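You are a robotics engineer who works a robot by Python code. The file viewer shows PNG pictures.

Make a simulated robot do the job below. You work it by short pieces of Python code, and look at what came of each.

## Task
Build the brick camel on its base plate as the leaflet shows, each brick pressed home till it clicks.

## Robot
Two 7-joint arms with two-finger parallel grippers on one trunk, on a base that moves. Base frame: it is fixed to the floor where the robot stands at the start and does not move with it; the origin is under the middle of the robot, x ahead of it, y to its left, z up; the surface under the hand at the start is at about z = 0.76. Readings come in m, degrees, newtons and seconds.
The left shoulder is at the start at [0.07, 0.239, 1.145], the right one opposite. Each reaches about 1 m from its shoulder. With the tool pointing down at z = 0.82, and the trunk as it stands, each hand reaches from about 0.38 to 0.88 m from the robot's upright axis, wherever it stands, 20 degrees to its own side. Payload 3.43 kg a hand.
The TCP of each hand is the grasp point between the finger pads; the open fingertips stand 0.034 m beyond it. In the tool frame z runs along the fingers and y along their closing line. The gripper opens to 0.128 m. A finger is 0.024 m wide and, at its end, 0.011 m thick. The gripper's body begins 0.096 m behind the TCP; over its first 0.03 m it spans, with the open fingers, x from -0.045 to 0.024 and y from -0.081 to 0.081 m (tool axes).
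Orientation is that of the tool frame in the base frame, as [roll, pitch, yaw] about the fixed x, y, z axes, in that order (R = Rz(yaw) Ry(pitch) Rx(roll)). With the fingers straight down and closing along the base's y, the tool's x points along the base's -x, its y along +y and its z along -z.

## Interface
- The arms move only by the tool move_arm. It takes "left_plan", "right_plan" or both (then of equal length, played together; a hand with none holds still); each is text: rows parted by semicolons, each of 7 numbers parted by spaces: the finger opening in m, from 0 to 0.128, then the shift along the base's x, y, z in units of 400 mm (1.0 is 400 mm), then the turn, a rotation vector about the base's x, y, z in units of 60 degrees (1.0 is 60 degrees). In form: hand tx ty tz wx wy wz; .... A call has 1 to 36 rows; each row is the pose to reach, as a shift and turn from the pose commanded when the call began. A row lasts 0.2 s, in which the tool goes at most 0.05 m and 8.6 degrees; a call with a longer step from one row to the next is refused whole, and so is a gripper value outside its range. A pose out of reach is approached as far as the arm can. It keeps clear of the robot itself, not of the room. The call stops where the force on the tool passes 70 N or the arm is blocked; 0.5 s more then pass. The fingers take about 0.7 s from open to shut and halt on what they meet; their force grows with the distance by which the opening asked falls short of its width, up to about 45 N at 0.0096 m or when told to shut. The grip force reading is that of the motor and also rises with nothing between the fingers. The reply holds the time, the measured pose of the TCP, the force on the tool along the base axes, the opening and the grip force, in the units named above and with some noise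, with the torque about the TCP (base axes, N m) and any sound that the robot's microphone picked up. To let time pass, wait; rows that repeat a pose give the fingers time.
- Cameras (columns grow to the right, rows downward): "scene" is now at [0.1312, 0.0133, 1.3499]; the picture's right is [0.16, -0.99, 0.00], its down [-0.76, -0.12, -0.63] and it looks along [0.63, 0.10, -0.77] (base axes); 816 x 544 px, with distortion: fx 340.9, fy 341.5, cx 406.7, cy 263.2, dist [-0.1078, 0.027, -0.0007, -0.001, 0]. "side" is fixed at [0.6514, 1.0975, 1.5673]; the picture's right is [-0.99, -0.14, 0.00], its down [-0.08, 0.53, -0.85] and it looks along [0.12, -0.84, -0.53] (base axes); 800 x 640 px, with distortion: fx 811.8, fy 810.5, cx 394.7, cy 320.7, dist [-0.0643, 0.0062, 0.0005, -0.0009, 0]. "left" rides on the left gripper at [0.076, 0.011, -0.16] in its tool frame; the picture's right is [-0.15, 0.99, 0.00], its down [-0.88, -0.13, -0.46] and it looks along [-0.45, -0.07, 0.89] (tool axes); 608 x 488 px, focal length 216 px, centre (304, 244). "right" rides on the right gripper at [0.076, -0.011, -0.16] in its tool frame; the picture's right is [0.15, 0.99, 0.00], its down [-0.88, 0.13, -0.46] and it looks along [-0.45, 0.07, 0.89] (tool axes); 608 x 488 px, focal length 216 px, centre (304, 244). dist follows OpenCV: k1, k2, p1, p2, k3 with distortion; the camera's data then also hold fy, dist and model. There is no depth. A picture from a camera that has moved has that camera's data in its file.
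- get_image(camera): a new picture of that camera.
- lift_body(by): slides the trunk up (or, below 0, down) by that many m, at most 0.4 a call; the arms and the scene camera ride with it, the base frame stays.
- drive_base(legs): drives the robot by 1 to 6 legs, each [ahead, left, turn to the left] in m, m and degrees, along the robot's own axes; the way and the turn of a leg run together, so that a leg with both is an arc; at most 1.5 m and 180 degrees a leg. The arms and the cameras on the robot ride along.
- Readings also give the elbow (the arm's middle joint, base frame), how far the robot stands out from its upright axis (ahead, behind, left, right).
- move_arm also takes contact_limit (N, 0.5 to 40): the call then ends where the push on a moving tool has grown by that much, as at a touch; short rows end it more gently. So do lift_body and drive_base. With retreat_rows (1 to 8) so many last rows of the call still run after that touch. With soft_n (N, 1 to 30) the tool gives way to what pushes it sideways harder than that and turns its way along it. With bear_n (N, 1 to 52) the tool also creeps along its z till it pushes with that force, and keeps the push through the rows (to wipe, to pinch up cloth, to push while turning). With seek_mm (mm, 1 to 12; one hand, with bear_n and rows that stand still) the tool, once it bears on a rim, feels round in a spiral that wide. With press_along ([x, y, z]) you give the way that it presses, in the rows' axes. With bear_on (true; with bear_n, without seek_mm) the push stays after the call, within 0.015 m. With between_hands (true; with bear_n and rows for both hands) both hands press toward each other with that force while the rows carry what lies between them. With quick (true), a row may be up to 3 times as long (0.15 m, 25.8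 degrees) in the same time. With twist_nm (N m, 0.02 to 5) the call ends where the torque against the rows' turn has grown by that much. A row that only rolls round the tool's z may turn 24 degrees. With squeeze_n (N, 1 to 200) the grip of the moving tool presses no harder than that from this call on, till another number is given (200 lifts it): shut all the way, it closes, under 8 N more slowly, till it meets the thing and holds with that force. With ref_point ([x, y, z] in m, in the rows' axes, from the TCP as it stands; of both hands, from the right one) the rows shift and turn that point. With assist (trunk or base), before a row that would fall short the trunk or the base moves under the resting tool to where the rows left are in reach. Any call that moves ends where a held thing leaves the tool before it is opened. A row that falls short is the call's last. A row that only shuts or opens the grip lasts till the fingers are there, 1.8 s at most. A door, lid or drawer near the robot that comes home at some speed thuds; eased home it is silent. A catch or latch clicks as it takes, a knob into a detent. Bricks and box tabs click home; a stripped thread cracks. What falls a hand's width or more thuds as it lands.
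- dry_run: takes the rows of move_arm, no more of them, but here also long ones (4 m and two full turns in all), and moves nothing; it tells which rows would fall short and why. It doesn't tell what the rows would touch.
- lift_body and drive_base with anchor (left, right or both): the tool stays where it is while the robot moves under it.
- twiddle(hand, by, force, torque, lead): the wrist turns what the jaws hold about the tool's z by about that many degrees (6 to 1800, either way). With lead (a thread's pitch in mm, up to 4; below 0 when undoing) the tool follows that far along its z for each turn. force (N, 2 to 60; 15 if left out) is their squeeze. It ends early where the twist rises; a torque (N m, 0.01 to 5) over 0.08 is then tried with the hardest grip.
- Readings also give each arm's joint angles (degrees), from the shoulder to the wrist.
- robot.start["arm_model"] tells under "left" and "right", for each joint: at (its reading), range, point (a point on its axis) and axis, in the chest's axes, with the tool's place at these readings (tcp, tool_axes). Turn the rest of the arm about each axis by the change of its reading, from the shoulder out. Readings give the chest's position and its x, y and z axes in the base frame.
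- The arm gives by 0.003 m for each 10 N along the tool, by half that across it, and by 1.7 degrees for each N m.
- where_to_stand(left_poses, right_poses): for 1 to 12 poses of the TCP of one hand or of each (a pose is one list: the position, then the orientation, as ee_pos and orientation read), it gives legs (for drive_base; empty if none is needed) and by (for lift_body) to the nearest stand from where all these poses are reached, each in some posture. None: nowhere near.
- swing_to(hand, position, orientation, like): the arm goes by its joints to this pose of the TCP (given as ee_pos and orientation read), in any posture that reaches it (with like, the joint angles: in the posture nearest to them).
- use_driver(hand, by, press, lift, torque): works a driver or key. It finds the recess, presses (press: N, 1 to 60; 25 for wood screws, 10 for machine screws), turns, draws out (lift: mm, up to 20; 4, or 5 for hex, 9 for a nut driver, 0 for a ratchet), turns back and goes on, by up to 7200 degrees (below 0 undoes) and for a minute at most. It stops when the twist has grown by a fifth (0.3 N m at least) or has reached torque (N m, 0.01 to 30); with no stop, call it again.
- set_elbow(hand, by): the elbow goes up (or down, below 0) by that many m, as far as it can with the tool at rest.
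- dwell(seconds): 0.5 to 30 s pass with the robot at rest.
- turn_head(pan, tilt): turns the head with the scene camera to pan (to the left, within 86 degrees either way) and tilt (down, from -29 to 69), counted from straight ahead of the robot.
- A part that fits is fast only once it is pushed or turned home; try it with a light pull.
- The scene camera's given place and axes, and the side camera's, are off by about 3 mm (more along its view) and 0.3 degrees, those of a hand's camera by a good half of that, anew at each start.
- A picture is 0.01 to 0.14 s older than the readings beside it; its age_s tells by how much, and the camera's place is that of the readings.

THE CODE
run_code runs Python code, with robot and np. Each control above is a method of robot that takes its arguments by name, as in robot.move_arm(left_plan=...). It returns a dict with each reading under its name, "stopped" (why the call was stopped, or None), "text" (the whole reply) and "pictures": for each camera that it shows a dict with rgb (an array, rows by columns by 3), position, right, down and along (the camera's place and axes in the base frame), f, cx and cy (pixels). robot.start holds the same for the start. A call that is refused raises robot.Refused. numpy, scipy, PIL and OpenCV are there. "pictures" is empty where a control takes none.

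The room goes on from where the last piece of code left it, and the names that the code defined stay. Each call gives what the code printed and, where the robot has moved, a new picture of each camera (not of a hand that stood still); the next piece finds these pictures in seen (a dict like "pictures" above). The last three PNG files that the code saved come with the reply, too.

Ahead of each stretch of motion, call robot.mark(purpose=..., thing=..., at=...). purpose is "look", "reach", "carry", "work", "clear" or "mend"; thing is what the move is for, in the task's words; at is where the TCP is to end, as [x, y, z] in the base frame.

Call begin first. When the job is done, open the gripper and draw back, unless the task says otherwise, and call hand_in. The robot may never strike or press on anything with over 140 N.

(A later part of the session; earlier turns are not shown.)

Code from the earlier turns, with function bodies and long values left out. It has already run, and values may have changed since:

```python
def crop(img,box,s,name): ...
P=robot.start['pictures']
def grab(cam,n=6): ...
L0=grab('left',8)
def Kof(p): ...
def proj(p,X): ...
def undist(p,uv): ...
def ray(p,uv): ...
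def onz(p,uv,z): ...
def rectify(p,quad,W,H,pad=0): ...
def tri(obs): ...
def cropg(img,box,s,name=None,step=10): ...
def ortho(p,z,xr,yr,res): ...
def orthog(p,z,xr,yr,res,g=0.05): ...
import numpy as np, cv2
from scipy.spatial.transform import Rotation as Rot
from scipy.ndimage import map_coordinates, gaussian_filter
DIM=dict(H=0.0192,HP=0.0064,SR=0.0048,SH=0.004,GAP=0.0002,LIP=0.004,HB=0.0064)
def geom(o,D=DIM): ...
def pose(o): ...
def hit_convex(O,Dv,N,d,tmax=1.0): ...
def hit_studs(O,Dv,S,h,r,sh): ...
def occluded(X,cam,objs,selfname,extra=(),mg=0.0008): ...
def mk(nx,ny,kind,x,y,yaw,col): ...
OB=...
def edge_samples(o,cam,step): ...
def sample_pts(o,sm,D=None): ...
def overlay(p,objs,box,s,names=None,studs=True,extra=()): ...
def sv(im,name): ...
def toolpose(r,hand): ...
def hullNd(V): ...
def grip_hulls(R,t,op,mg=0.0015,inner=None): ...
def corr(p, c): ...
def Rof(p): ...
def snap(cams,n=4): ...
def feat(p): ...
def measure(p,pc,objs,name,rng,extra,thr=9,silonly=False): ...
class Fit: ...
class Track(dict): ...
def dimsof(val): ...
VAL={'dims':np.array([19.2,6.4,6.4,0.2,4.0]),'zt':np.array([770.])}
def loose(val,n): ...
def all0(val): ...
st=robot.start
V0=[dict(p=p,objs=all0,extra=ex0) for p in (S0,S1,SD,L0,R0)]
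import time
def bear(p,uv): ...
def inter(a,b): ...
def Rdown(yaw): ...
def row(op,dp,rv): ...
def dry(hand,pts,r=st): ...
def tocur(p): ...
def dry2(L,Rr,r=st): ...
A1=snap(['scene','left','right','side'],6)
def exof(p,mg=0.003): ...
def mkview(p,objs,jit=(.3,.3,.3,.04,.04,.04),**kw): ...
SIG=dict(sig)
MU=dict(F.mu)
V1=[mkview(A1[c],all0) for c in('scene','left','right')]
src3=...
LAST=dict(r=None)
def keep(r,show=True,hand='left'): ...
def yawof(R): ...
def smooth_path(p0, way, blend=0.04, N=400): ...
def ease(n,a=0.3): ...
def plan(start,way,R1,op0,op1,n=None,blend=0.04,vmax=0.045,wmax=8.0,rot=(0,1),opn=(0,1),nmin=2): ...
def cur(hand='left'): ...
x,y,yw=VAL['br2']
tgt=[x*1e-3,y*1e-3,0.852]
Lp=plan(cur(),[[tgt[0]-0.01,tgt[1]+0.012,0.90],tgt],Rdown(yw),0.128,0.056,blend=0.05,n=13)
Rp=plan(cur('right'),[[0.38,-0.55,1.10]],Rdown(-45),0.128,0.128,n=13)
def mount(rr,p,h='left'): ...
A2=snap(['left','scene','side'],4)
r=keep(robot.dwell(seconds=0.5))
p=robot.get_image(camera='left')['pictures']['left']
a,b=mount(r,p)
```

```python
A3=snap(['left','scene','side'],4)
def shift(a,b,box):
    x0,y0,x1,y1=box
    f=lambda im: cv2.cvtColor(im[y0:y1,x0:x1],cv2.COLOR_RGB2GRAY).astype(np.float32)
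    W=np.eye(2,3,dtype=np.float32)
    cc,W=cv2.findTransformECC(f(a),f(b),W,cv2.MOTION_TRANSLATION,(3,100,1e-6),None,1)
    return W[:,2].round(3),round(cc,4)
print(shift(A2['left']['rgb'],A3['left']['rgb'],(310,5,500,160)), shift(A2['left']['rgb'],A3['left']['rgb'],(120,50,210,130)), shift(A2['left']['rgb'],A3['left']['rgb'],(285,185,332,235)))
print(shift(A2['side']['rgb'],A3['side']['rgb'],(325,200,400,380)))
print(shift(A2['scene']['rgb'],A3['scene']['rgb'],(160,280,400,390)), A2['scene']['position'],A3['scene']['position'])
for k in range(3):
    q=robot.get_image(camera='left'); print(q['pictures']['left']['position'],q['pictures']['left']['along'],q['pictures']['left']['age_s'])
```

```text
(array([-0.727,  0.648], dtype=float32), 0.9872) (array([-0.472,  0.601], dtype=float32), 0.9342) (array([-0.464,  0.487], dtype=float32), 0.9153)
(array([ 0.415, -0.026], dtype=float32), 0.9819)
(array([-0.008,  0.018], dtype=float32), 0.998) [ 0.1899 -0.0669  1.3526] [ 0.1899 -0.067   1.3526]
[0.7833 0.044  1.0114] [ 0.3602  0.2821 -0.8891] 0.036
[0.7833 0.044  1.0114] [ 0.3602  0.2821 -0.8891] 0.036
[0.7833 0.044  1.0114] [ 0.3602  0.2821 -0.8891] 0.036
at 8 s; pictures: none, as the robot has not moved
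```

```python
MR=np.array([[-0.1456,0.9893,0],[-0.8802,-0.1296,-0.4565],[-0.4516,-0.0666,0.8897]]); U,_,Vt=np.linalg.svd(MR); MR=U@Vt
MT=np.array([0.076,0.011,-0.160])
def tool_from_cam(p):
    Rt=Rof(p).T@MR; return Rt,p['position']-Rt@MT
def settool(A,op):
    Rt,tt=tool_from_cam(A['left'])
    for p in A.values(): p['tool']={'left':(Rt,tt,op)}
settool(A1,0.128); settool(A2,0.0563); settool(A3,0.0563)
V1[1]['extra']=exof(A1['left'])
for k in('j2','j3'): SIG[k]=[1,1,1,.08,.08,.08]
V2=[mkview(A['left'],all0,jit=(1,1,1,.08,.08,.08)) for A in(A2,A3)]
VAL['jL0']=np.zeros(6); SIG['jL0']=[1,1,1,.08,.08,.08]; MU['jL0']=np.zeros(6); V0[3]['jit']='jL0'
F=Fit(VAL,SIG,V0+V1+V2,MU).run((3,2,1.5,1.2)); F.show()
for v in V2: print(F.cam(v,VAL)['position'].round(4), v['p']['position'], tool_from_cam(v['p'])[1].round(4))
O=all0(VAL); v=V2[1]; pc=F.cam(v,VAL)
box=(230,170,440,310); s=7
im=overlay(pc,O,box,s,extra=v['extra'])
Rt,tt=tool_from_cam(v['p']); pc0=corr(v['p'],VAL['cam_left'])
for sg in(-1,1):
    Q=np.array([(-0.012,sg*0.0563/2,-0.03),(-0.012,sg*0.0563/2,0.034),(0.012,sg*0.0563/2,0.034),(0.012,sg*0.0563/2,-0.03)])@Rt.T+tt
    uv=(proj(pc0,Q)-box[:2]+0.5)*s-0.5; cv2.polylines(im,[uv.round().astype(np.int32)],False,(255,0,255),1)
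sv(im,'a.png'); sv(overlay(pc,O,(300,0,570,260),5,extra=v['extra']),'b.png')
```

```text
n 7620 med 0.139 [('scene', 847, 0.14), ('scene', 818, 0.1), ('side', 1298, 0.14), ('left', 488, 0.13), ('right', 452, 0.16), ('scene', 892, 0.12), ('left', 765, 0.15), ('right', 618, 0.17), ('left', 719, 0.16), ('left', 723, 0.18)]
base [674.43  65.67  14.41] +- [0.68 0.69 0.08]
br1 [503.8 -59.5  27.9] +- [0.7  0.66 0.44]
br2 [844.33  94.07  46.91] +- [0.7  0.77 0.28]
oA [839.12 282.95 -13.75] +- [0.73 0.79 0.59]
oB [877.93 159.95  -8.89] +- [0.72 0.8  0.42]
oC [837.35 -74.64 -29.05] +- [0.74 0.79 0.31]
head [817.68 206.36 -26.82] +- [0.7  0.77 0.35]
blue [700.85 312.77  -1.32] +- [0.7  0.73 0.28]
red [545.01 262.56  55.2 ] +- [0.68 0.68 0.18]
body [ 723.79 -223.55   -9.67] +- [0.79 0.77 0.13]
slA [ 801.3  -135.15  -99.99] +- [0.76 0.79 0.43]
slB [ 451.81 -184.62   17.69] +- [0.74 0.69 0.48]
cap [711.04 -78.65  19.73] +- [0.73 0.73 0.62]
zt [767.42] +- [1.26]
cam_scene [2.61 3.25 0.73 0.29 0.04 0.03] +- [0.73 1.04 1.11 0.04 0.05 0.05]
cam_side [ 0.81  1.15  3.52 -0.04 -0.06 -0.14] +- [1.32 1.28 1.21 0.03 0.06 0.04]
cam_left [-1.79  0.32  1.32 -0.1  -0.06  0.15] +- [0.76 0.87 1.17 0.06 0.05 0.07]
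cam_right [ 1.46  2.62 -1.64  0.02  0.05 -0.03] +- [0.83 1.02 1.16 0.09 0.07 0.07]
j0 [-0.19  0.05  0.14 -0.01 -0.   -0.01] +- [0.43 0.41 0.39 0.03 0.03 0.03]
dims [18.65  5.69  5.95  0.63  6.77] +- [0.09 0.18 0.14 0.05 0.29]
j1 [ 0.03 -0.06  0.01 -0.01 -0.   -0.02] +- [0.25 0.26 0.25 0.02 0.02 0.02]
j2 [ 1.12 -0.08 -0.66 -0.02 -0.03 -0.01] +- [0.63 0.66 0.56 0.06 0.05 0.05]
j3 [ 0.54 -0.8  -0.54 -0.1  -0.02  0.04] +- [0.53 0.59 0.46 0.06 0.05 0.04]
j4 [-0.05  0.21 -0.04 -0.01  0.06  0.04] +- [0.6  0.62 0.55 0.07 0.05 0.04]
j5 [-0.58 -0.54  0.99  0.03 -0.04  0.04] +- [0.6  0.62 0.55 0.07 0.05 0.04]
jL0 [-1.11  0.52  0.04 -0.03 -0.01 -0.05] +- [0.63 0.67 0.61 0.06 0.05 0.05]
[0.7862 0.0424 1.0092] [0.7842 0.0432 1.0101] [0.8446 0.0912 0.8502]
[0.7855 0.0427 1.0093] [0.7833 0.044  1.0114] [0.8438 0.0916 0.8515]
at 8 s; pictures: a.png, b.png
```

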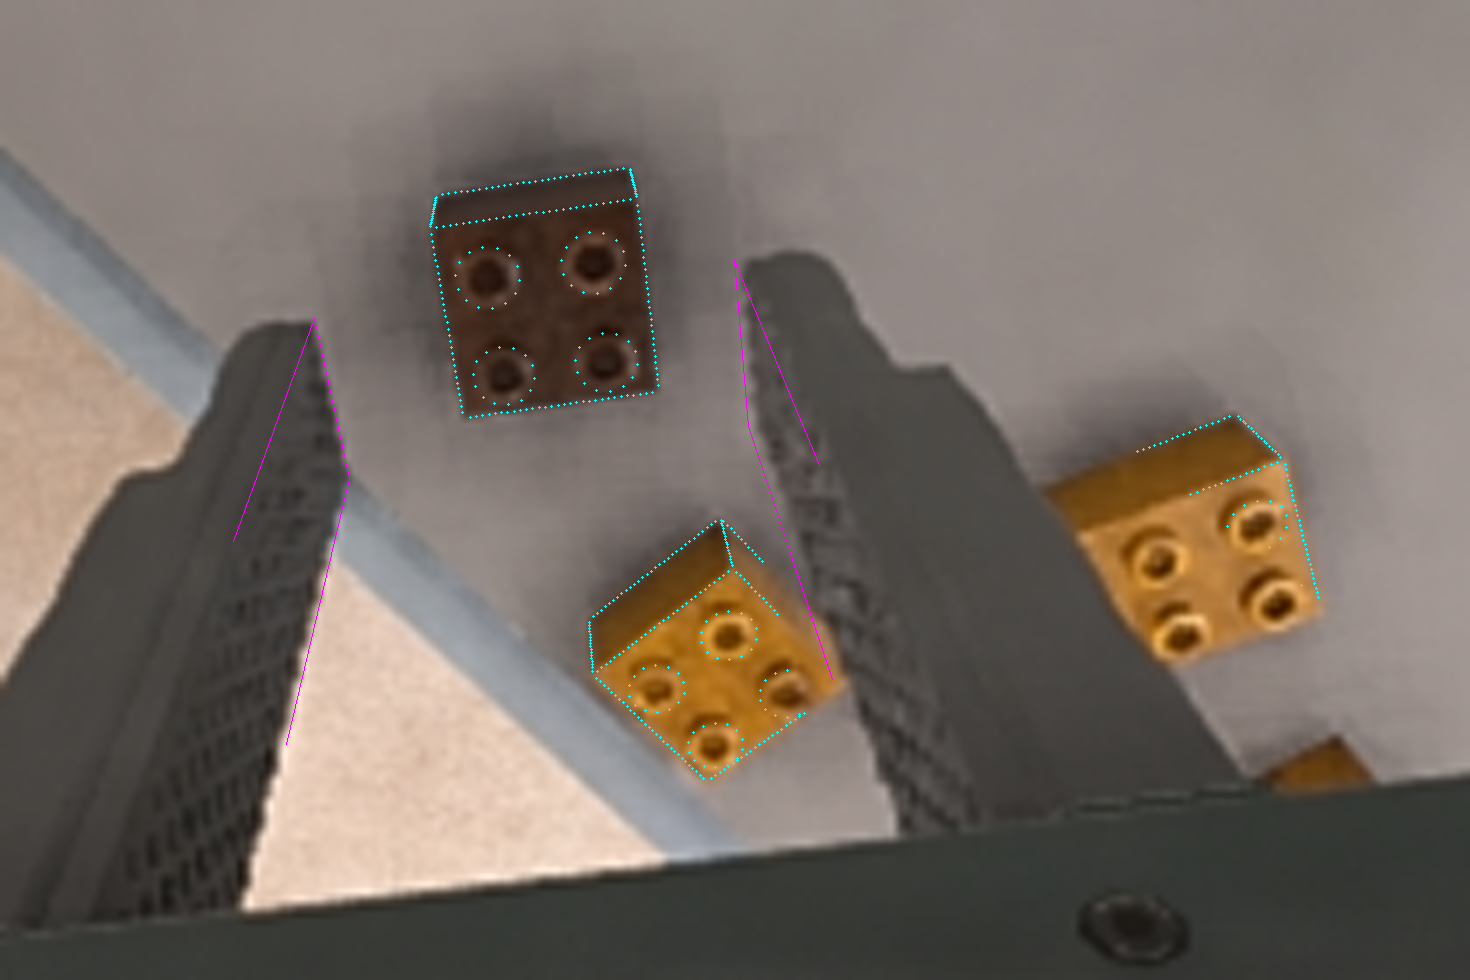

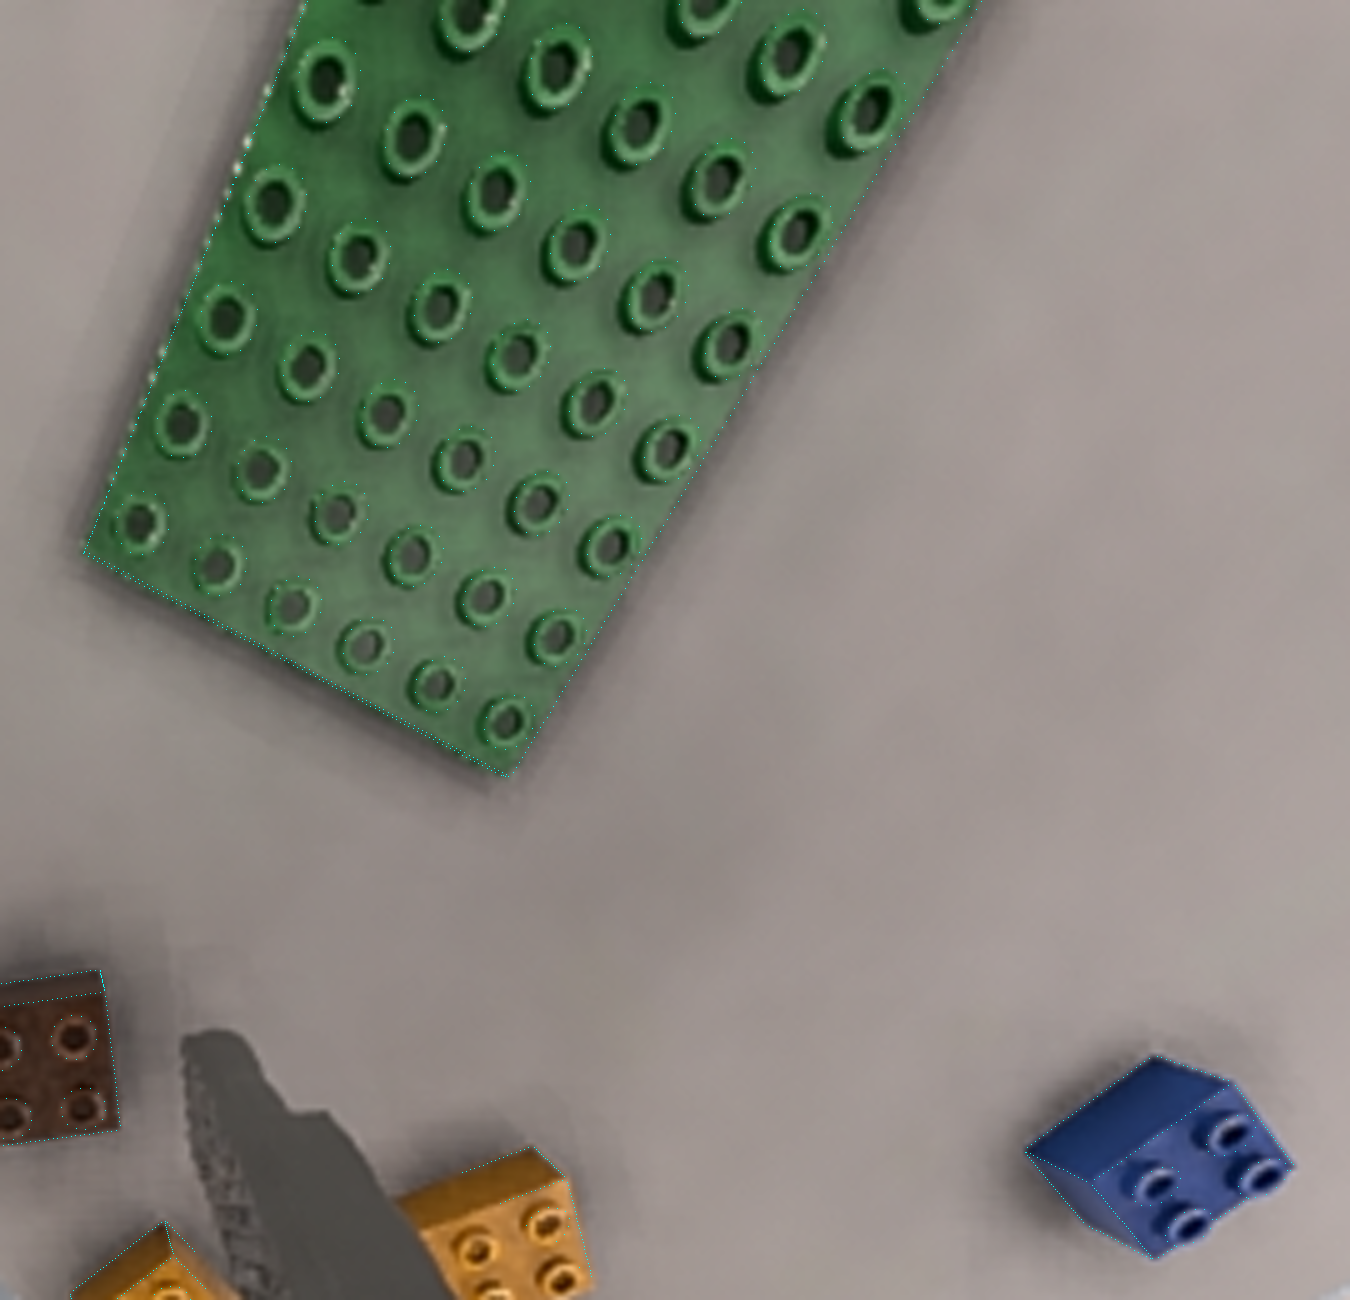

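```python
YOFF=0.0006
def toolfit(v):
    Rt,tt=tool_from_cam(corr(v['p'],VAL[v['jit']])); return Rt,tt+Rt[:,1]*YOFF
def Rz(a): return Rot.from_euler('z',a,degrees=True).as_matrix()
def site(u,val=None):
    b=(val or VAL)['base']; return np.array([b[0]*1e-3,b[1]*1e-3,0])+Rz(b[2])@np.array([u,0,0])
def mv(rows,**kw): return keep(robot.move_arm(left_plan=';'.join(rows),**kw))
Rt,tt=toolfit(V2[1]); print(tt,yawof(Rt))
x,y,yw=VAL['br2']; zg=0.7674+0.0075+0.034
R0_,p0=cur(); d=np.array([x*1e-3-tt[0],y*1e-3-tt[1],zg-p0[2]]); print(d)
g=p0+d
rows=plan((R0_,p0),[p0+[d[0],d[1],d[2]*0.5],g],Rdown(yw),0.056,0.046,n=4,blend=0.01)
last=rows[-1].split(); rows+= [' '.join(['0']+last[1:])]
robot.mark(purpose="reach", thing="brown brick", at=list(g))
r=mv(rows)
G1=snap(['left','side'],3)
if 0.027<r['left_opening']<0.034 and not r['stopped']:
    p0=cur()[1]; s_=site(0.048); h=np.array([s_[0],s_[1],zg+0.0064+0.012])
    robot.mark(purpose="carry", thing="brown brick", at=list(h))
    r=mv(plan(cur(),[p0+[0,0,0.05],h+[0,0,0.03],h],Rdown(VAL['base'][2]),0,0,blend=0.03,vmax=0.035,rot=(0.1,0.85)))
```

```text
[0.84369324 0.0916746  0.85040049] 46.75839222020777
[ 0.00063806  0.00239206 -0.0425    ]
t 10.1 pos [0.8447, 0.0954, 0.8095] ori [179.5, 0.2, -132.8] F [0.0, 0.2, -0.1] T [0.02, 0.03, -0.02] op 0.0305 grip 43.9 | stopped: None | ["left joints allow a turn about the tool's z of: [260.0, -80.0]"]
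t 12.5 pos [0.7185, 0.0761, 0.828] ori [-179.7, 0.0, -165.4] F [0.0, 0.6, -0.5] T [0.05, 0.01, 0.0] op 0.0305 grip 44.8 | stopped: None | ["left joints allow a turn about the tool's z of: [250.0, -90.0]"]
at 12 s; pictures: scene, left, side
```

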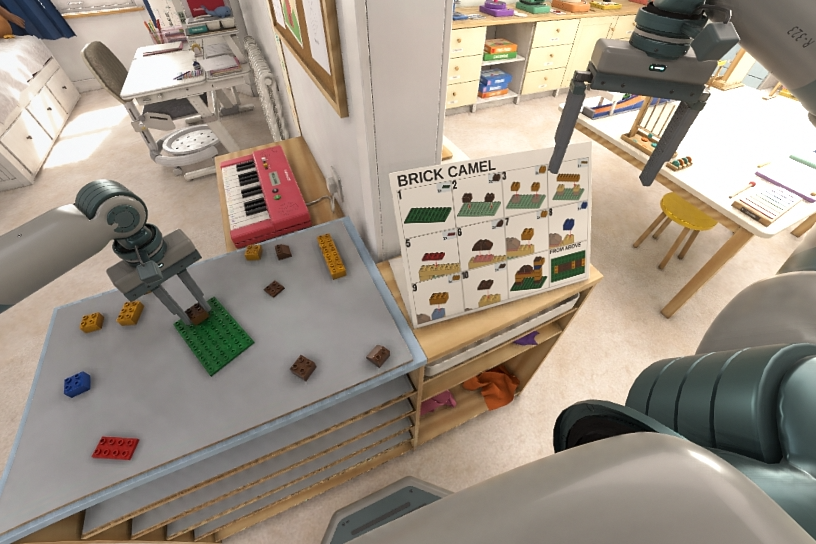

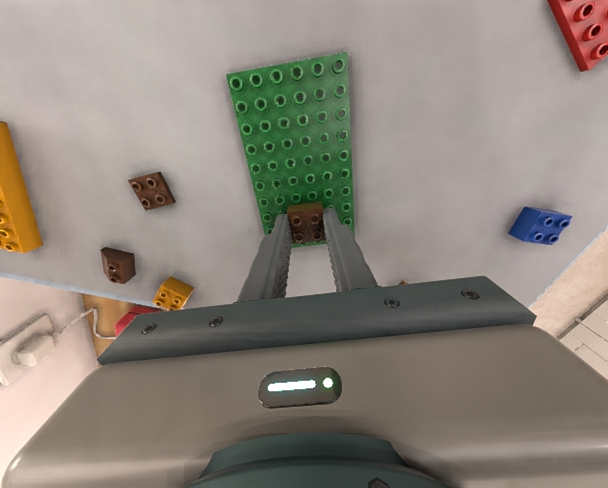

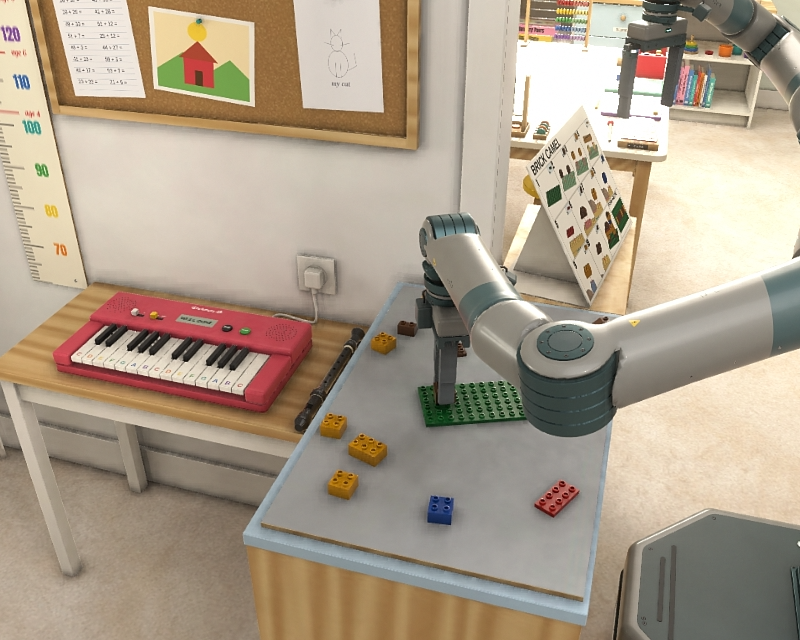

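```python
src4=r'''
DIM.setdefault('RI',0.0028)
def dimsof(val):
    d=val['dims']; D=dict(DIM); D.update(H=d[0]*1e-3,HP=d[1]*1e-3,HB=d[2]*1e-3,GAP=d[3]*1e-3,LIP=d[4]*1e-3,SH=d[5]*1e-3,RI=d[6]*1e-3); return D
def sample_pts(o,sm,D=None):
    D=D or DIM; g=geom(o,D); R,t=pose(o); i=sm[:,0].astype(int); j=sm[:,1].astype(int); s=sm[:,2:3]
    e=i>=0; X=np.zeros((len(sm),3)); T=np.zeros((len(sm),3))
    A=g['V'][i[e]]; B=g['V'][j[e]]; X[e]=A*(1-s[e])+B*s[e]; T[e]=B-A
    if (~e).any():
        a=s[~e,0]; c=g['S'][j[~e]]
        X[~e]=np.c_[c[:,0]+D['RI']*np.cos(a),c[:,1]+D['RI']*np.sin(a),np.full(len(a),g['h']+D['SH'])]
        T[~e]=np.c_[-np.sin(a),np.cos(a),0*a]
    return X@R.T+t,T@R.T
def measure_studs(p,pc,objs,name,rng,extra):
    o=objs[name]; g=geom(o); R,t=pose(o); NA=10
    if (t-pc['position'])@Rof(pc)[2]<0.05: return None
    if pc['f']*DIM['RI']/np.linalg.norm(t-pc['position'])<1.9: return None
    sm=np.array([(-1,j,a,1) for j in range(len(g['S'])) for a in np.arange(NA)*2*np.pi/NA],float)
    X,T=sample_pts(o,sm); uv=proj(pc,X); Hh,Ww=p['rgb'].shape[:2]
    ok=(uv[:,0]>6)&(uv[:,0]<Ww-7)&(uv[:,1]>6)&(uv[:,1]<Hh-7)
    ok&=~occluded(X,pc['position'],{k:v for k,v in objs.items() if k!=name},name,extra,mg=0.001)
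    ok=np.repeat(ok.reshape(-1,NA).all(1),NA)
    if ok.sum()==0: return None
    sm,X,T,uv=sm[ok],X[ok],T[ok],uv[ok]
    tt=proj(pc,X+1e-4*T)-uv; tt/=np.linalg.norm(tt,axis=1)[:,None]; n=np.c_[-tt[:,1],tt[:,0]]
    c=np.repeat(uv.reshape(-1,NA,2).mean(1),NA,0); n*=np.sign(((uv-c)*n).sum(1))[:,None]
    rng=min(rng,1.5); ss=np.arange(-rng-0.75,rng+0.76,0.25); L=feat(p).mean(0)
    q=uv[:,None,:]+ss[None,:,None]*n[:,None,:]
    prof=map_coordinates(L,[q[...,1],q[...,0]],order=1)
    g_=prof[:,4:]-prof[:,:-4]; s2=ss[2:-2]
    pk=(g_[:,1:-1]>=g_[:,:-2])&(g_[:,1:-1]>=g_[:,2:])
    k=np.argmax(np.where(pk,g_[:,1:-1],-1e3),1)+1; a=np.arange(len(k)); gm=g_[a,k]
    w=np.clip(g_-0.6*gm[:,None],0,None)*(np.abs(s2[None,:]-s2[k][:,None])<=1.01)
    off=(w*s2).sum(1)/(w.sum(1)+1e-9); ok=(gm>4)&pk[a,k-1]
    if ok.sum()==0: return None
    return dict(sm=sm[ok],q=(uv+off[:,None]*n)[ok],n=n[ok],w=np.full(ok.sum(),0.6))
if 'measure_edges' not in globals(): measure_edges=measure
def measure(p,pc,objs,name,rng,extra):
    ms=[measure_edges(p,pc,objs,name,rng,extra)]
    if rng<=2: ms.append(measure_studs(p,pc,objs,name,rng,extra))
    ms=[m for m in ms if m is not None]
    if not ms: return None
    return {k:np.concatenate([m[k] for m in ms]) for k in ms[0]}
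FLIP=np.diag([-1.,1,-1])
def heldobj(val,name,lp,ljit):
    Rt,tt=tool_from_cam(corr(lp,val[ljit])); h=val['h_'+name]; o=dict(OB[name])
    o['R']=Rt@FLIP@Rot.from_euler('zyx',h[3:6],degrees=True).as_matrix(); o['p']=tt+Rt@(np.array(h[:3])*1e-3); return o
LAY={'br2':(0.048,0.0064,0),'br1':(-0.048,0.0064,0)}
def builtobj(val,name,bk='base'):
    u,z,a=LAY[name]; b=val[bk]; o=dict(OB[name])
    o['p']=np.array([b[0]*1e-3,b[1]*1e-3,val['zt'][0]*1e-3+z])+Rz(b[2])@np.array([u,0,0]); o['yaw']=b[2]+a; return o
def baseobj(val,bk):
    o=dict(OB['base']); v=val[bk]; o['p']=[v[0]*1e-3,v[1]*1e-3,val['zt'][0]*1e-3]; o['yaw']=v[2]; return o
def state(built,held=None,lp=None,ljit=None,bk='base'):
    built=list(built)
    def f(val):
        d={}
        for n in OB:
            if n=='base': d[n]=baseobj(val,bk)
            elif n==held: d[n]=heldobj(val,n,lp,ljit)
            elif n in built: d[n]=builtobj(val,n,bk)
            else: d[n]=loose(val,n)
        return d
    return f
def views(A,built,held,op,bk='base',mg=0.0008):
    settool(A,op); vs={}
    for c,p in A.items():
        v=mkview(p,None,jit={'left':(1,1,1,.1,.1,.1),'scene':(.4,.4,.4,.04,.04,.04),'side':None,'right':(1,1,1,.1,.1,.1)}[c]); vs[c]=v
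        Rt,tt,_=p['tool']['left']; tt=tt+Rt[:,1]*YOFF
        v['extra']=grip_hulls(Rt,tt,op,0.0015 if c=='left' else 0.003,inner=mg if c=='left' else 0.0)
    for v in vs.values(): v['objs']=state(built,held,A['left'],vs['left']['jit'],bk)
    return vs
'''
open('bm4.py','w').write(src4); exec(src4)
VAL['dims']=np.r_[VAL['dims'][:5],4.0,2.8]; MU['dims']=np.array([19.2,6.4,6.4,0.2,6.4,4,2.8]); SIG['dims']=[1,1,1,.3,1,1,1]
H1=snap(['left','scene','side'],4)
vG=views({'left':G1['left']},[],'br2',0.0305); vH=views(H1,[],'br2',0.0305)
VAL['h_br2']=np.array([0,0.6,41.5,0,0,0.]); MU['h_br2']=VAL['h_br2'].copy(); SIG['h_br2']=[2,1,1.5,.5,.5,.5]
vH['side']['use']=['br2','oA','oB','head','blue','red','oC']
t0=time.time()
F=Fit(VAL,SIG,V0+V1+V2+[vG['left'],vH['left'],vH['scene'],vH['side']],MU).run((3,2,1.5,1.2)); F.show(['base','zt','dims','cam_left','h_br2',vG['left']['jit'],vH['left']['jit']]); print(time.time()-t0)
for v in(vG['left'],vH['left']):
    o=v['objs'](VAL)['br2']; print(o['p'].round(4),Rot.from_matrix(o['R']).as_euler('xyz',degrees=True).round(2), toolfit(v)[1].round(4))
print(site(0.048))
def ov(v,box,s,**k): return overlay(corr(corr(v['p'],VAL['cam_'+v['p']['cam']]),VAL[v['jit']] if v.get('jit') else np.zeros(6)),v['objs'](VAL),box,s,extra=v['extra'],**k)
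sv(ov(vH['left'],(245,160,375,270),10),'a.png'); sv(ov(vH['side'],(405,365,495,435),12),'b.png')
```

```text
n 12653 med 0.139 [('scene', 834, 0.13), ('scene', 805, 0.1), ('side', 1515, 0.13), ('left', 481, 0.14), ('right', 440, 0.16), ('scene', 886, 0.12), ('left', 755, 0.14), ('right', 621, 0.17), ('left', 1174, 0.16), ('left', 1171, 0.15), ('left', 953, 0.16), ('left', 1354, 0.13), ('scene', 836, 0.12), ('side', 828, 0.13)]
base [674.52  65.6   14.39] +- [0.6  0.58 0.06]
zt [767.41] +- [0.99]
dims [18.76  5.98  5.87  0.68  6.9   4.41  2.82] +- [0.07 0.08 0.11 0.03 0.16 0.08 0.02]
cam_left [-1.71  0.11  1.89 -0.14 -0.02  0.17] +- [0.58 0.72 0.91 0.05 0.05 0.06]
h_br2 [ 1.58  0.7  40.88 -0.36 -0.06  0.16] +- [0.67 0.59 0.99 0.33 0.36 0.41]
j7 [-0.79 -0.17  0.5   0.09 -0.02  0.01] +- [0.47 0.49 0.44 0.06 0.04 0.04]
j8 [ 0.54 -1.64  0.76 -0.06  0.11  0.02] +- [0.42 0.45 0.42 0.06 0.04 0.04]
14.702680349349976
[0.8437 0.0954 0.7683] [ 0.61 -0.08 46.82] [0.845  0.0962 0.8092]
[0.7175 0.0765 0.7857] [-0.24  0.15 14.15] [0.7191 0.0771 0.8266]
[0.7210133 0.0775234 0.       ]
at 12 s; pictures: a.png, b.png
```

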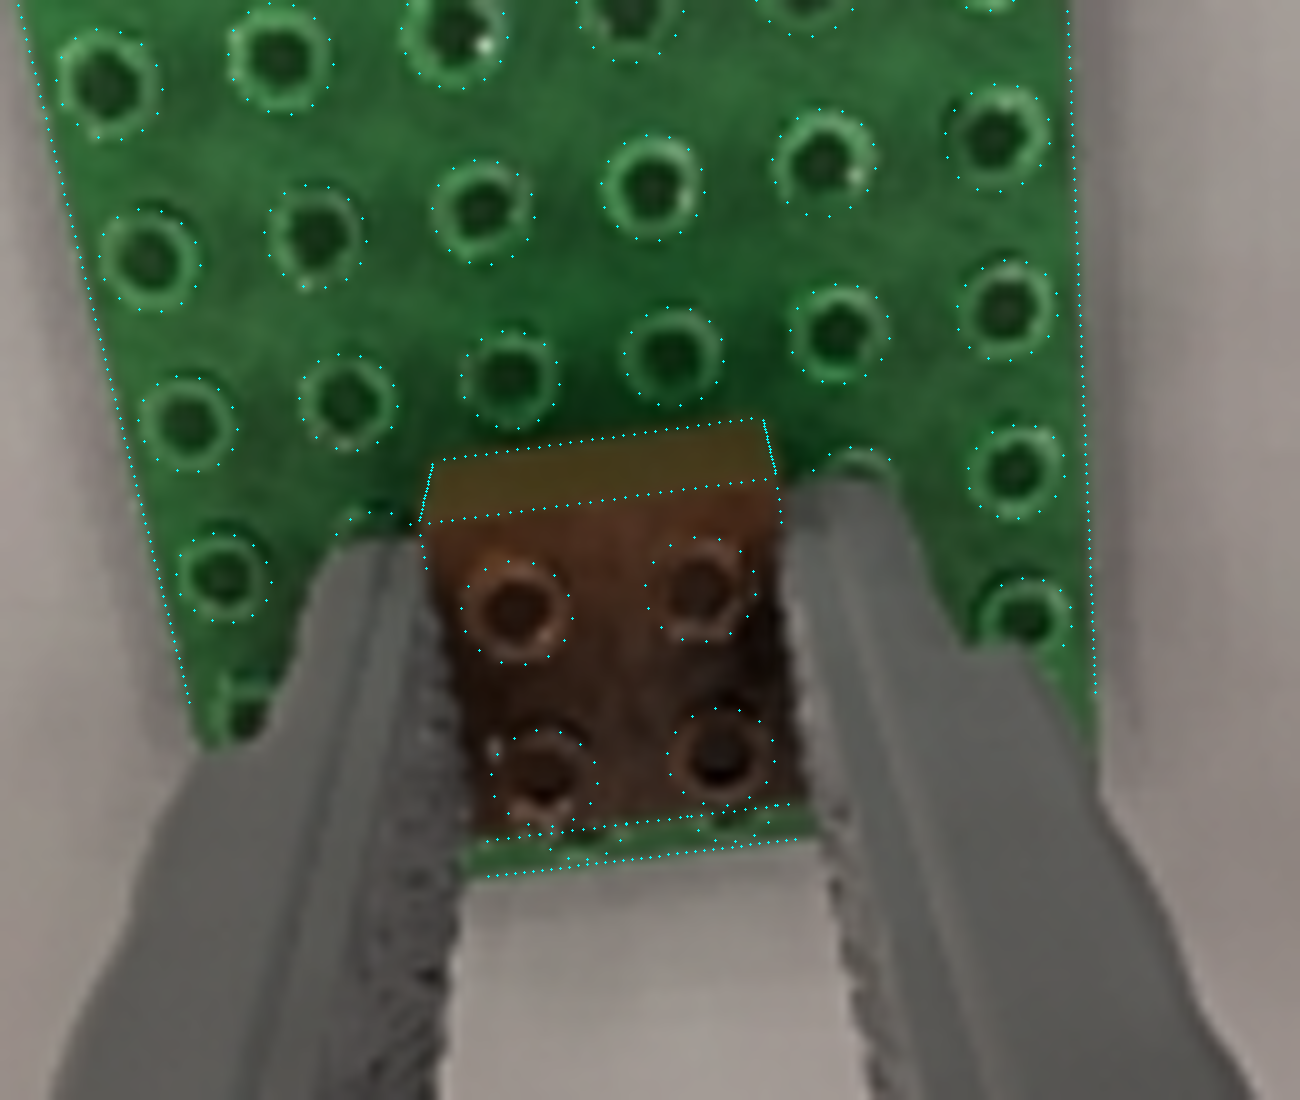

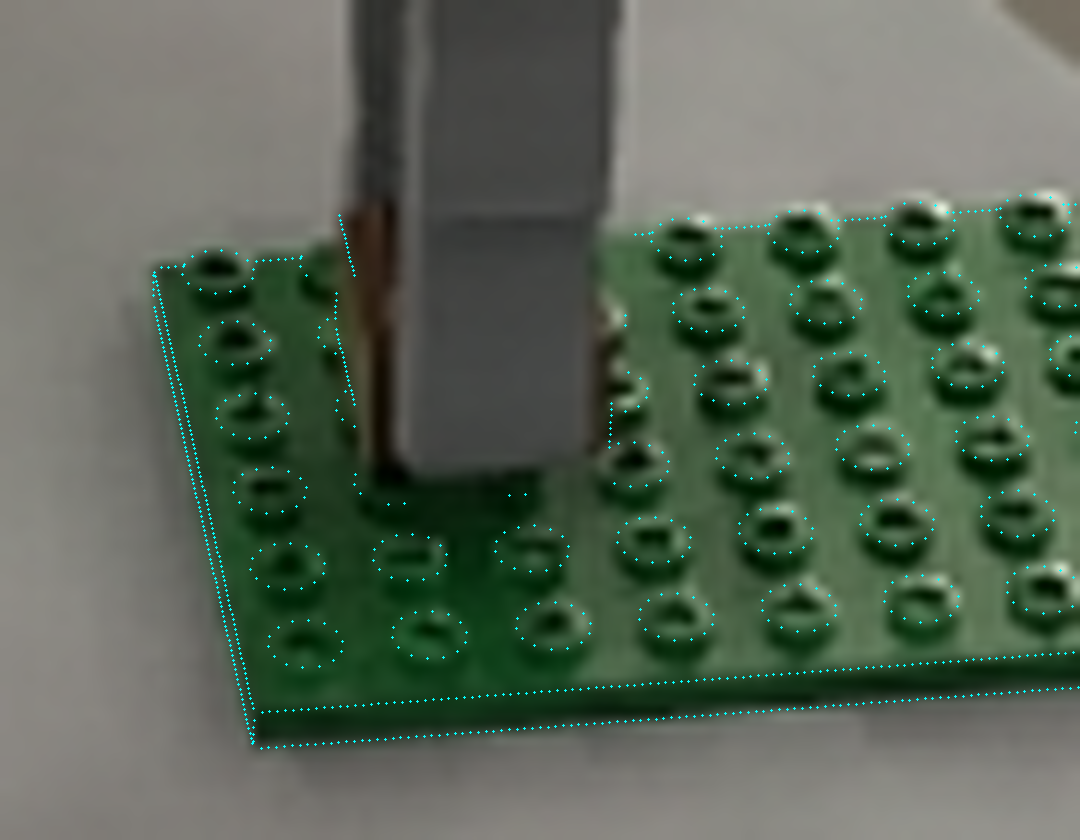

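```python
def localfit(vs,name,extra_sig=None,bk='base',free_base=False,rngs=(2.5,1.5,1.2),cams=('left','scene')):
    sg={v['jit']:SIG[v['jit']] for v in vs if v.get('jit')}
    if name: sg['h_'+name]=SIG['h_'+name]
    if free_base: sg[bk]=[3,3,2]
    sg.update(extra_sig or {})
    return Fit(VAL,sg,vs,{k:MU[k] for k in sg if k in MU and k!=bk and k not in OB}).run(rngs)
def err(v,name,bk='base'):
    o=v['objs'](VAL)[name]; t=builtobj(VAL,name,bk); e=Rot.from_matrix(Rz(t['yaw']).T@o['R']).as_euler('xyz',degrees=True)
    d=t['p']-o['p']; print('to go (mm) world',(d*1e3).round(2),'plate axes',(Rz(VAL[bk][2]).T@d*1e3).round(2),'brick rot',e.round(2))
    return d,Rot.from_matrix(Rz(t['yaw'])@o['R'].T).as_rotvec(degrees=True)
d,rv=err(vH['left'],'br2')
robot.mark(purpose="carry", thing="brown brick", at=list(cur()[1]+[d[0],d[1],-0.006]))
r=mv([row(0,[d[0]*.7,d[1]*.7,-0.003],[0,0,rv[2]*.7]),row(0,[d[0],d[1],-0.006],[0,0,rv[2]])])
H2=snap(['left','scene'],3); vH2=views(H2,[],'br2',0.0305)
F=localfit([vG['left'],vH['left'],vH2['left'],vH2['scene']],'br2'); F.show()
d,rv=err(vH2['left'],'br2'); print(toolfit(vH2['left'])[1])
```

```text
to go (mm) world [  3.53   1.07 -11.88] plate axes [  3.68   0.16 -11.88] brick rot [-0.24  0.15 -0.24]
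t 13.3 pos [0.7227, 0.0788, 0.8225] ori [-179.7, 0.0, -165.4] F [0.7, -0.4, 0.5] T [0.01, 0.03, 0.03] op 0.0305 grip 45.3 | stopped: None | ["left joints allow a turn about the tool's z of: [250.0, -90.0]"]
n 4414 med 0.144 [('left', 954, 0.16), ('left', 1352, 0.14), ('left', 1288, 0.15), ('scene', 820, 0.13)]
j7 [-0.79 -0.17  0.5   0.09 -0.02  0.01] +- [0.13 0.17 0.09 0.05 0.03 0.02]
j8 [ 0.54 -1.63  0.77 -0.06  0.11  0.02] +- [0.07 0.14 0.06 0.04 0.01 0.01]
j10 [ 0.14  0.13  0.72 -0.01  0.01 -0.02] +- [0.08 0.14 0.06 0.04 0.01 0.01]
j11 [ 0.13 -0.08 -0.17 -0.01  0.   -0.  ] +- [0.26 0.29 0.25 0.02 0.02 0.02]
h_br2 [ 1.64  0.71 40.79 -0.46 -0.06  0.18] +- [0.21 0.15 0.53 0.31 0.34 0.39]
to go (mm) world [-0.16 -1.49 -6.77] plate axes [-0.53 -1.4  -6.77] brick rot [-0.15  0.17 -0.35]
[0.72289459 0.07958501 0.8213627 ]
at 13 s; pictures: scene, left, side
```

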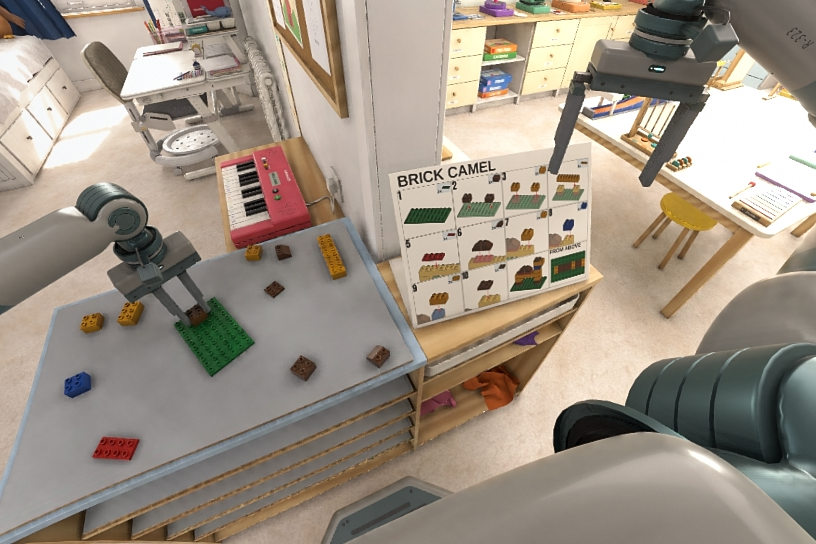

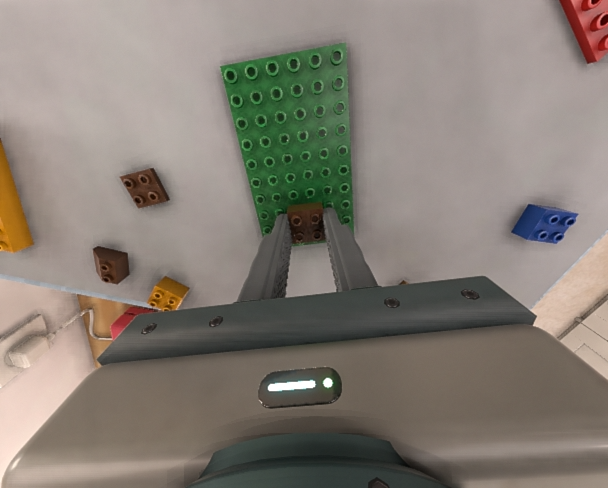

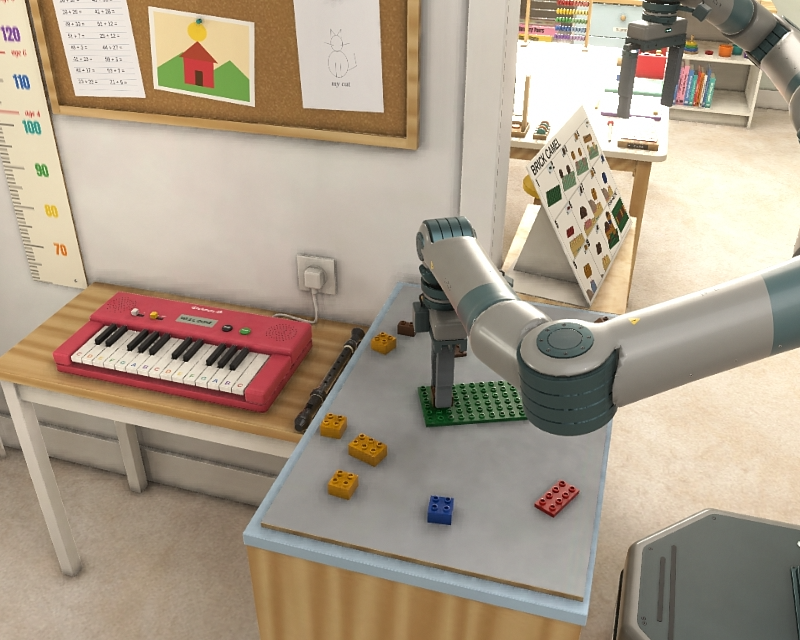

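```python
CMD=dict(p=np.array([0.7231,0.0795,0.8212]),R=Rdown(VAL['base'][2]+0.24))
def mv(rows,show=True,**kw):
    r=keep(robot.move_arm(left_plan=';'.join(rows),**kw),show)
    a=np.array(rows[-1].split(),float)
    if r['stopped'] is None:
        CMD['p']=CMD['p']+a[1:4]*0.4; CMD['R']=Rot.from_rotvec(a[4:7]*60,degrees=True).as_matrix()@CMD['R']
    return r
robot.mark(purpose="work", thing="brown brick", at=list(CMD['p']+d))
r=mv([row(0,[d[0]-0.0001,d[1],-0.0008],[0,0,0.2]),row(0,[d[0]-0.0001,d[1],-0.0015],[0,0,0.2])])
r=mv([row(0,[0,0,0],[0,0,0])]*6,bear_n=25)
print(r['text'])
H3=snap(['left','scene','side'],3); vH3=views(H3,[],'br2',0.0305)
F=localfit([vH3['left'],vH3['scene']],'br2'); F.show()
d,rv=err(vH3['left'],'br2'); print(toolfit(vH3['left'])[1])
sv(ov(vH3['left'],(245,160,375,270),10),'a.png'); crop(H3['side']['rgb'],(405,365,495,435),12,'b.png')
```

```text
t 13.9 pos [0.7223, 0.0789, 0.8209] ori [-179.7, 0.0, -165.4] F [0.0, 0.6, 0.2] T [0.01, -0.01, 0.02] op 0.0305 grip 44.9 | stopped: None | ["left joints allow a turn about the tool's z of: [250.0, -90.0]"]
t 15.3 pos [0.7236, 0.0786, 0.8193] ori [179.9, -0.3, -165.4] F [-1.8, 3.2, 23.5] T [0.21, 0.43, -0.06] op 0.0304 grip 44.4 | stopped: None | ["left joints allow a turn about the tool's z of: [250.0, -90.0]"]
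clock: 15.3
left_ee_pos: [0.7236, 0.0786, 0.8193]
left_orientation: [179.9, -0.3, -165.4]
left_contact_force: [-1.8, 3.2, 23.5]
left_mean force: [-1.02, 1.88, 17.47]
left_wrist_torque: [0.21, 0.43, -0.06]
left_opening: 0.0304
left_finger_force: 44.4
left_joint angles: [75.8, 36.1, -82.0, 95.1, 79.0, -90.4, 82.0]
left_elbow: [0.5652, 0.381, 1.0588]
right_ee_pos: [0.3758, -0.5502, 1.1018]
right_orientation: [179.7, -0.1, 135.2]
right_contact_force: [-0.8, -0.6, -0.1]
right_mean force: [-0.21, 0.03, 0.18]
right_wrist_torque: [0.0, 0.02, 0.06]
right_opening: 0.128
right_finger_force: 0.1
right_joint angles: [112.3, 82.8, -79.9, 120.6, -69.7, 115.5, -101.7]
right_elbow: [0.1096, -0.6879, 1.185]
left joints allow a turn about the tool's z of: [250.0, -90.0]
trunk travel left (down, up): [-0.625, 0.315]
robot x, y, heading: [0.0714, -0.0109, -9.2]
stands out: [0.685, 0.299, 0.541, 0.736]
chest position: [0.0711, -0.0138, 1.144]
chest axes: [[0.9868, -0.1619, -0.001], [0.1619, 0.9868, 0.0015], [0.0007, -0.0016, 1.0]]
head pan, tilt: [-25.0, 48.0]
n 2098 med 0.137 [('left', 1279, 0.15), ('scene', 819, 0.12)]
j12 [-0.28  0.07  0.59 -0.03  0.03  0.01] +- [0.08 0.14 0.06 0.04 0.01 0.01]
j13 [ 0.05 -0.06 -0.09 -0.    0.   -0.  ] +- [0.26 0.29 0.25 0.02 0.02 0.02]
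h_br2 [ 1.72  0.76 40.88 -0.15  0.11  0.09] +- [0.39 0.22 0.87 0.42 0.45 0.46]
to go (mm) world [-0.6  -0.18 -4.45] plate axes [-0.62 -0.02 -4.45] brick rot [-0.02  0.64 -0.05]
[0.72366721 0.07813942 0.81912121]
at 15 s; pictures: scene, side, a.png, b.png
```

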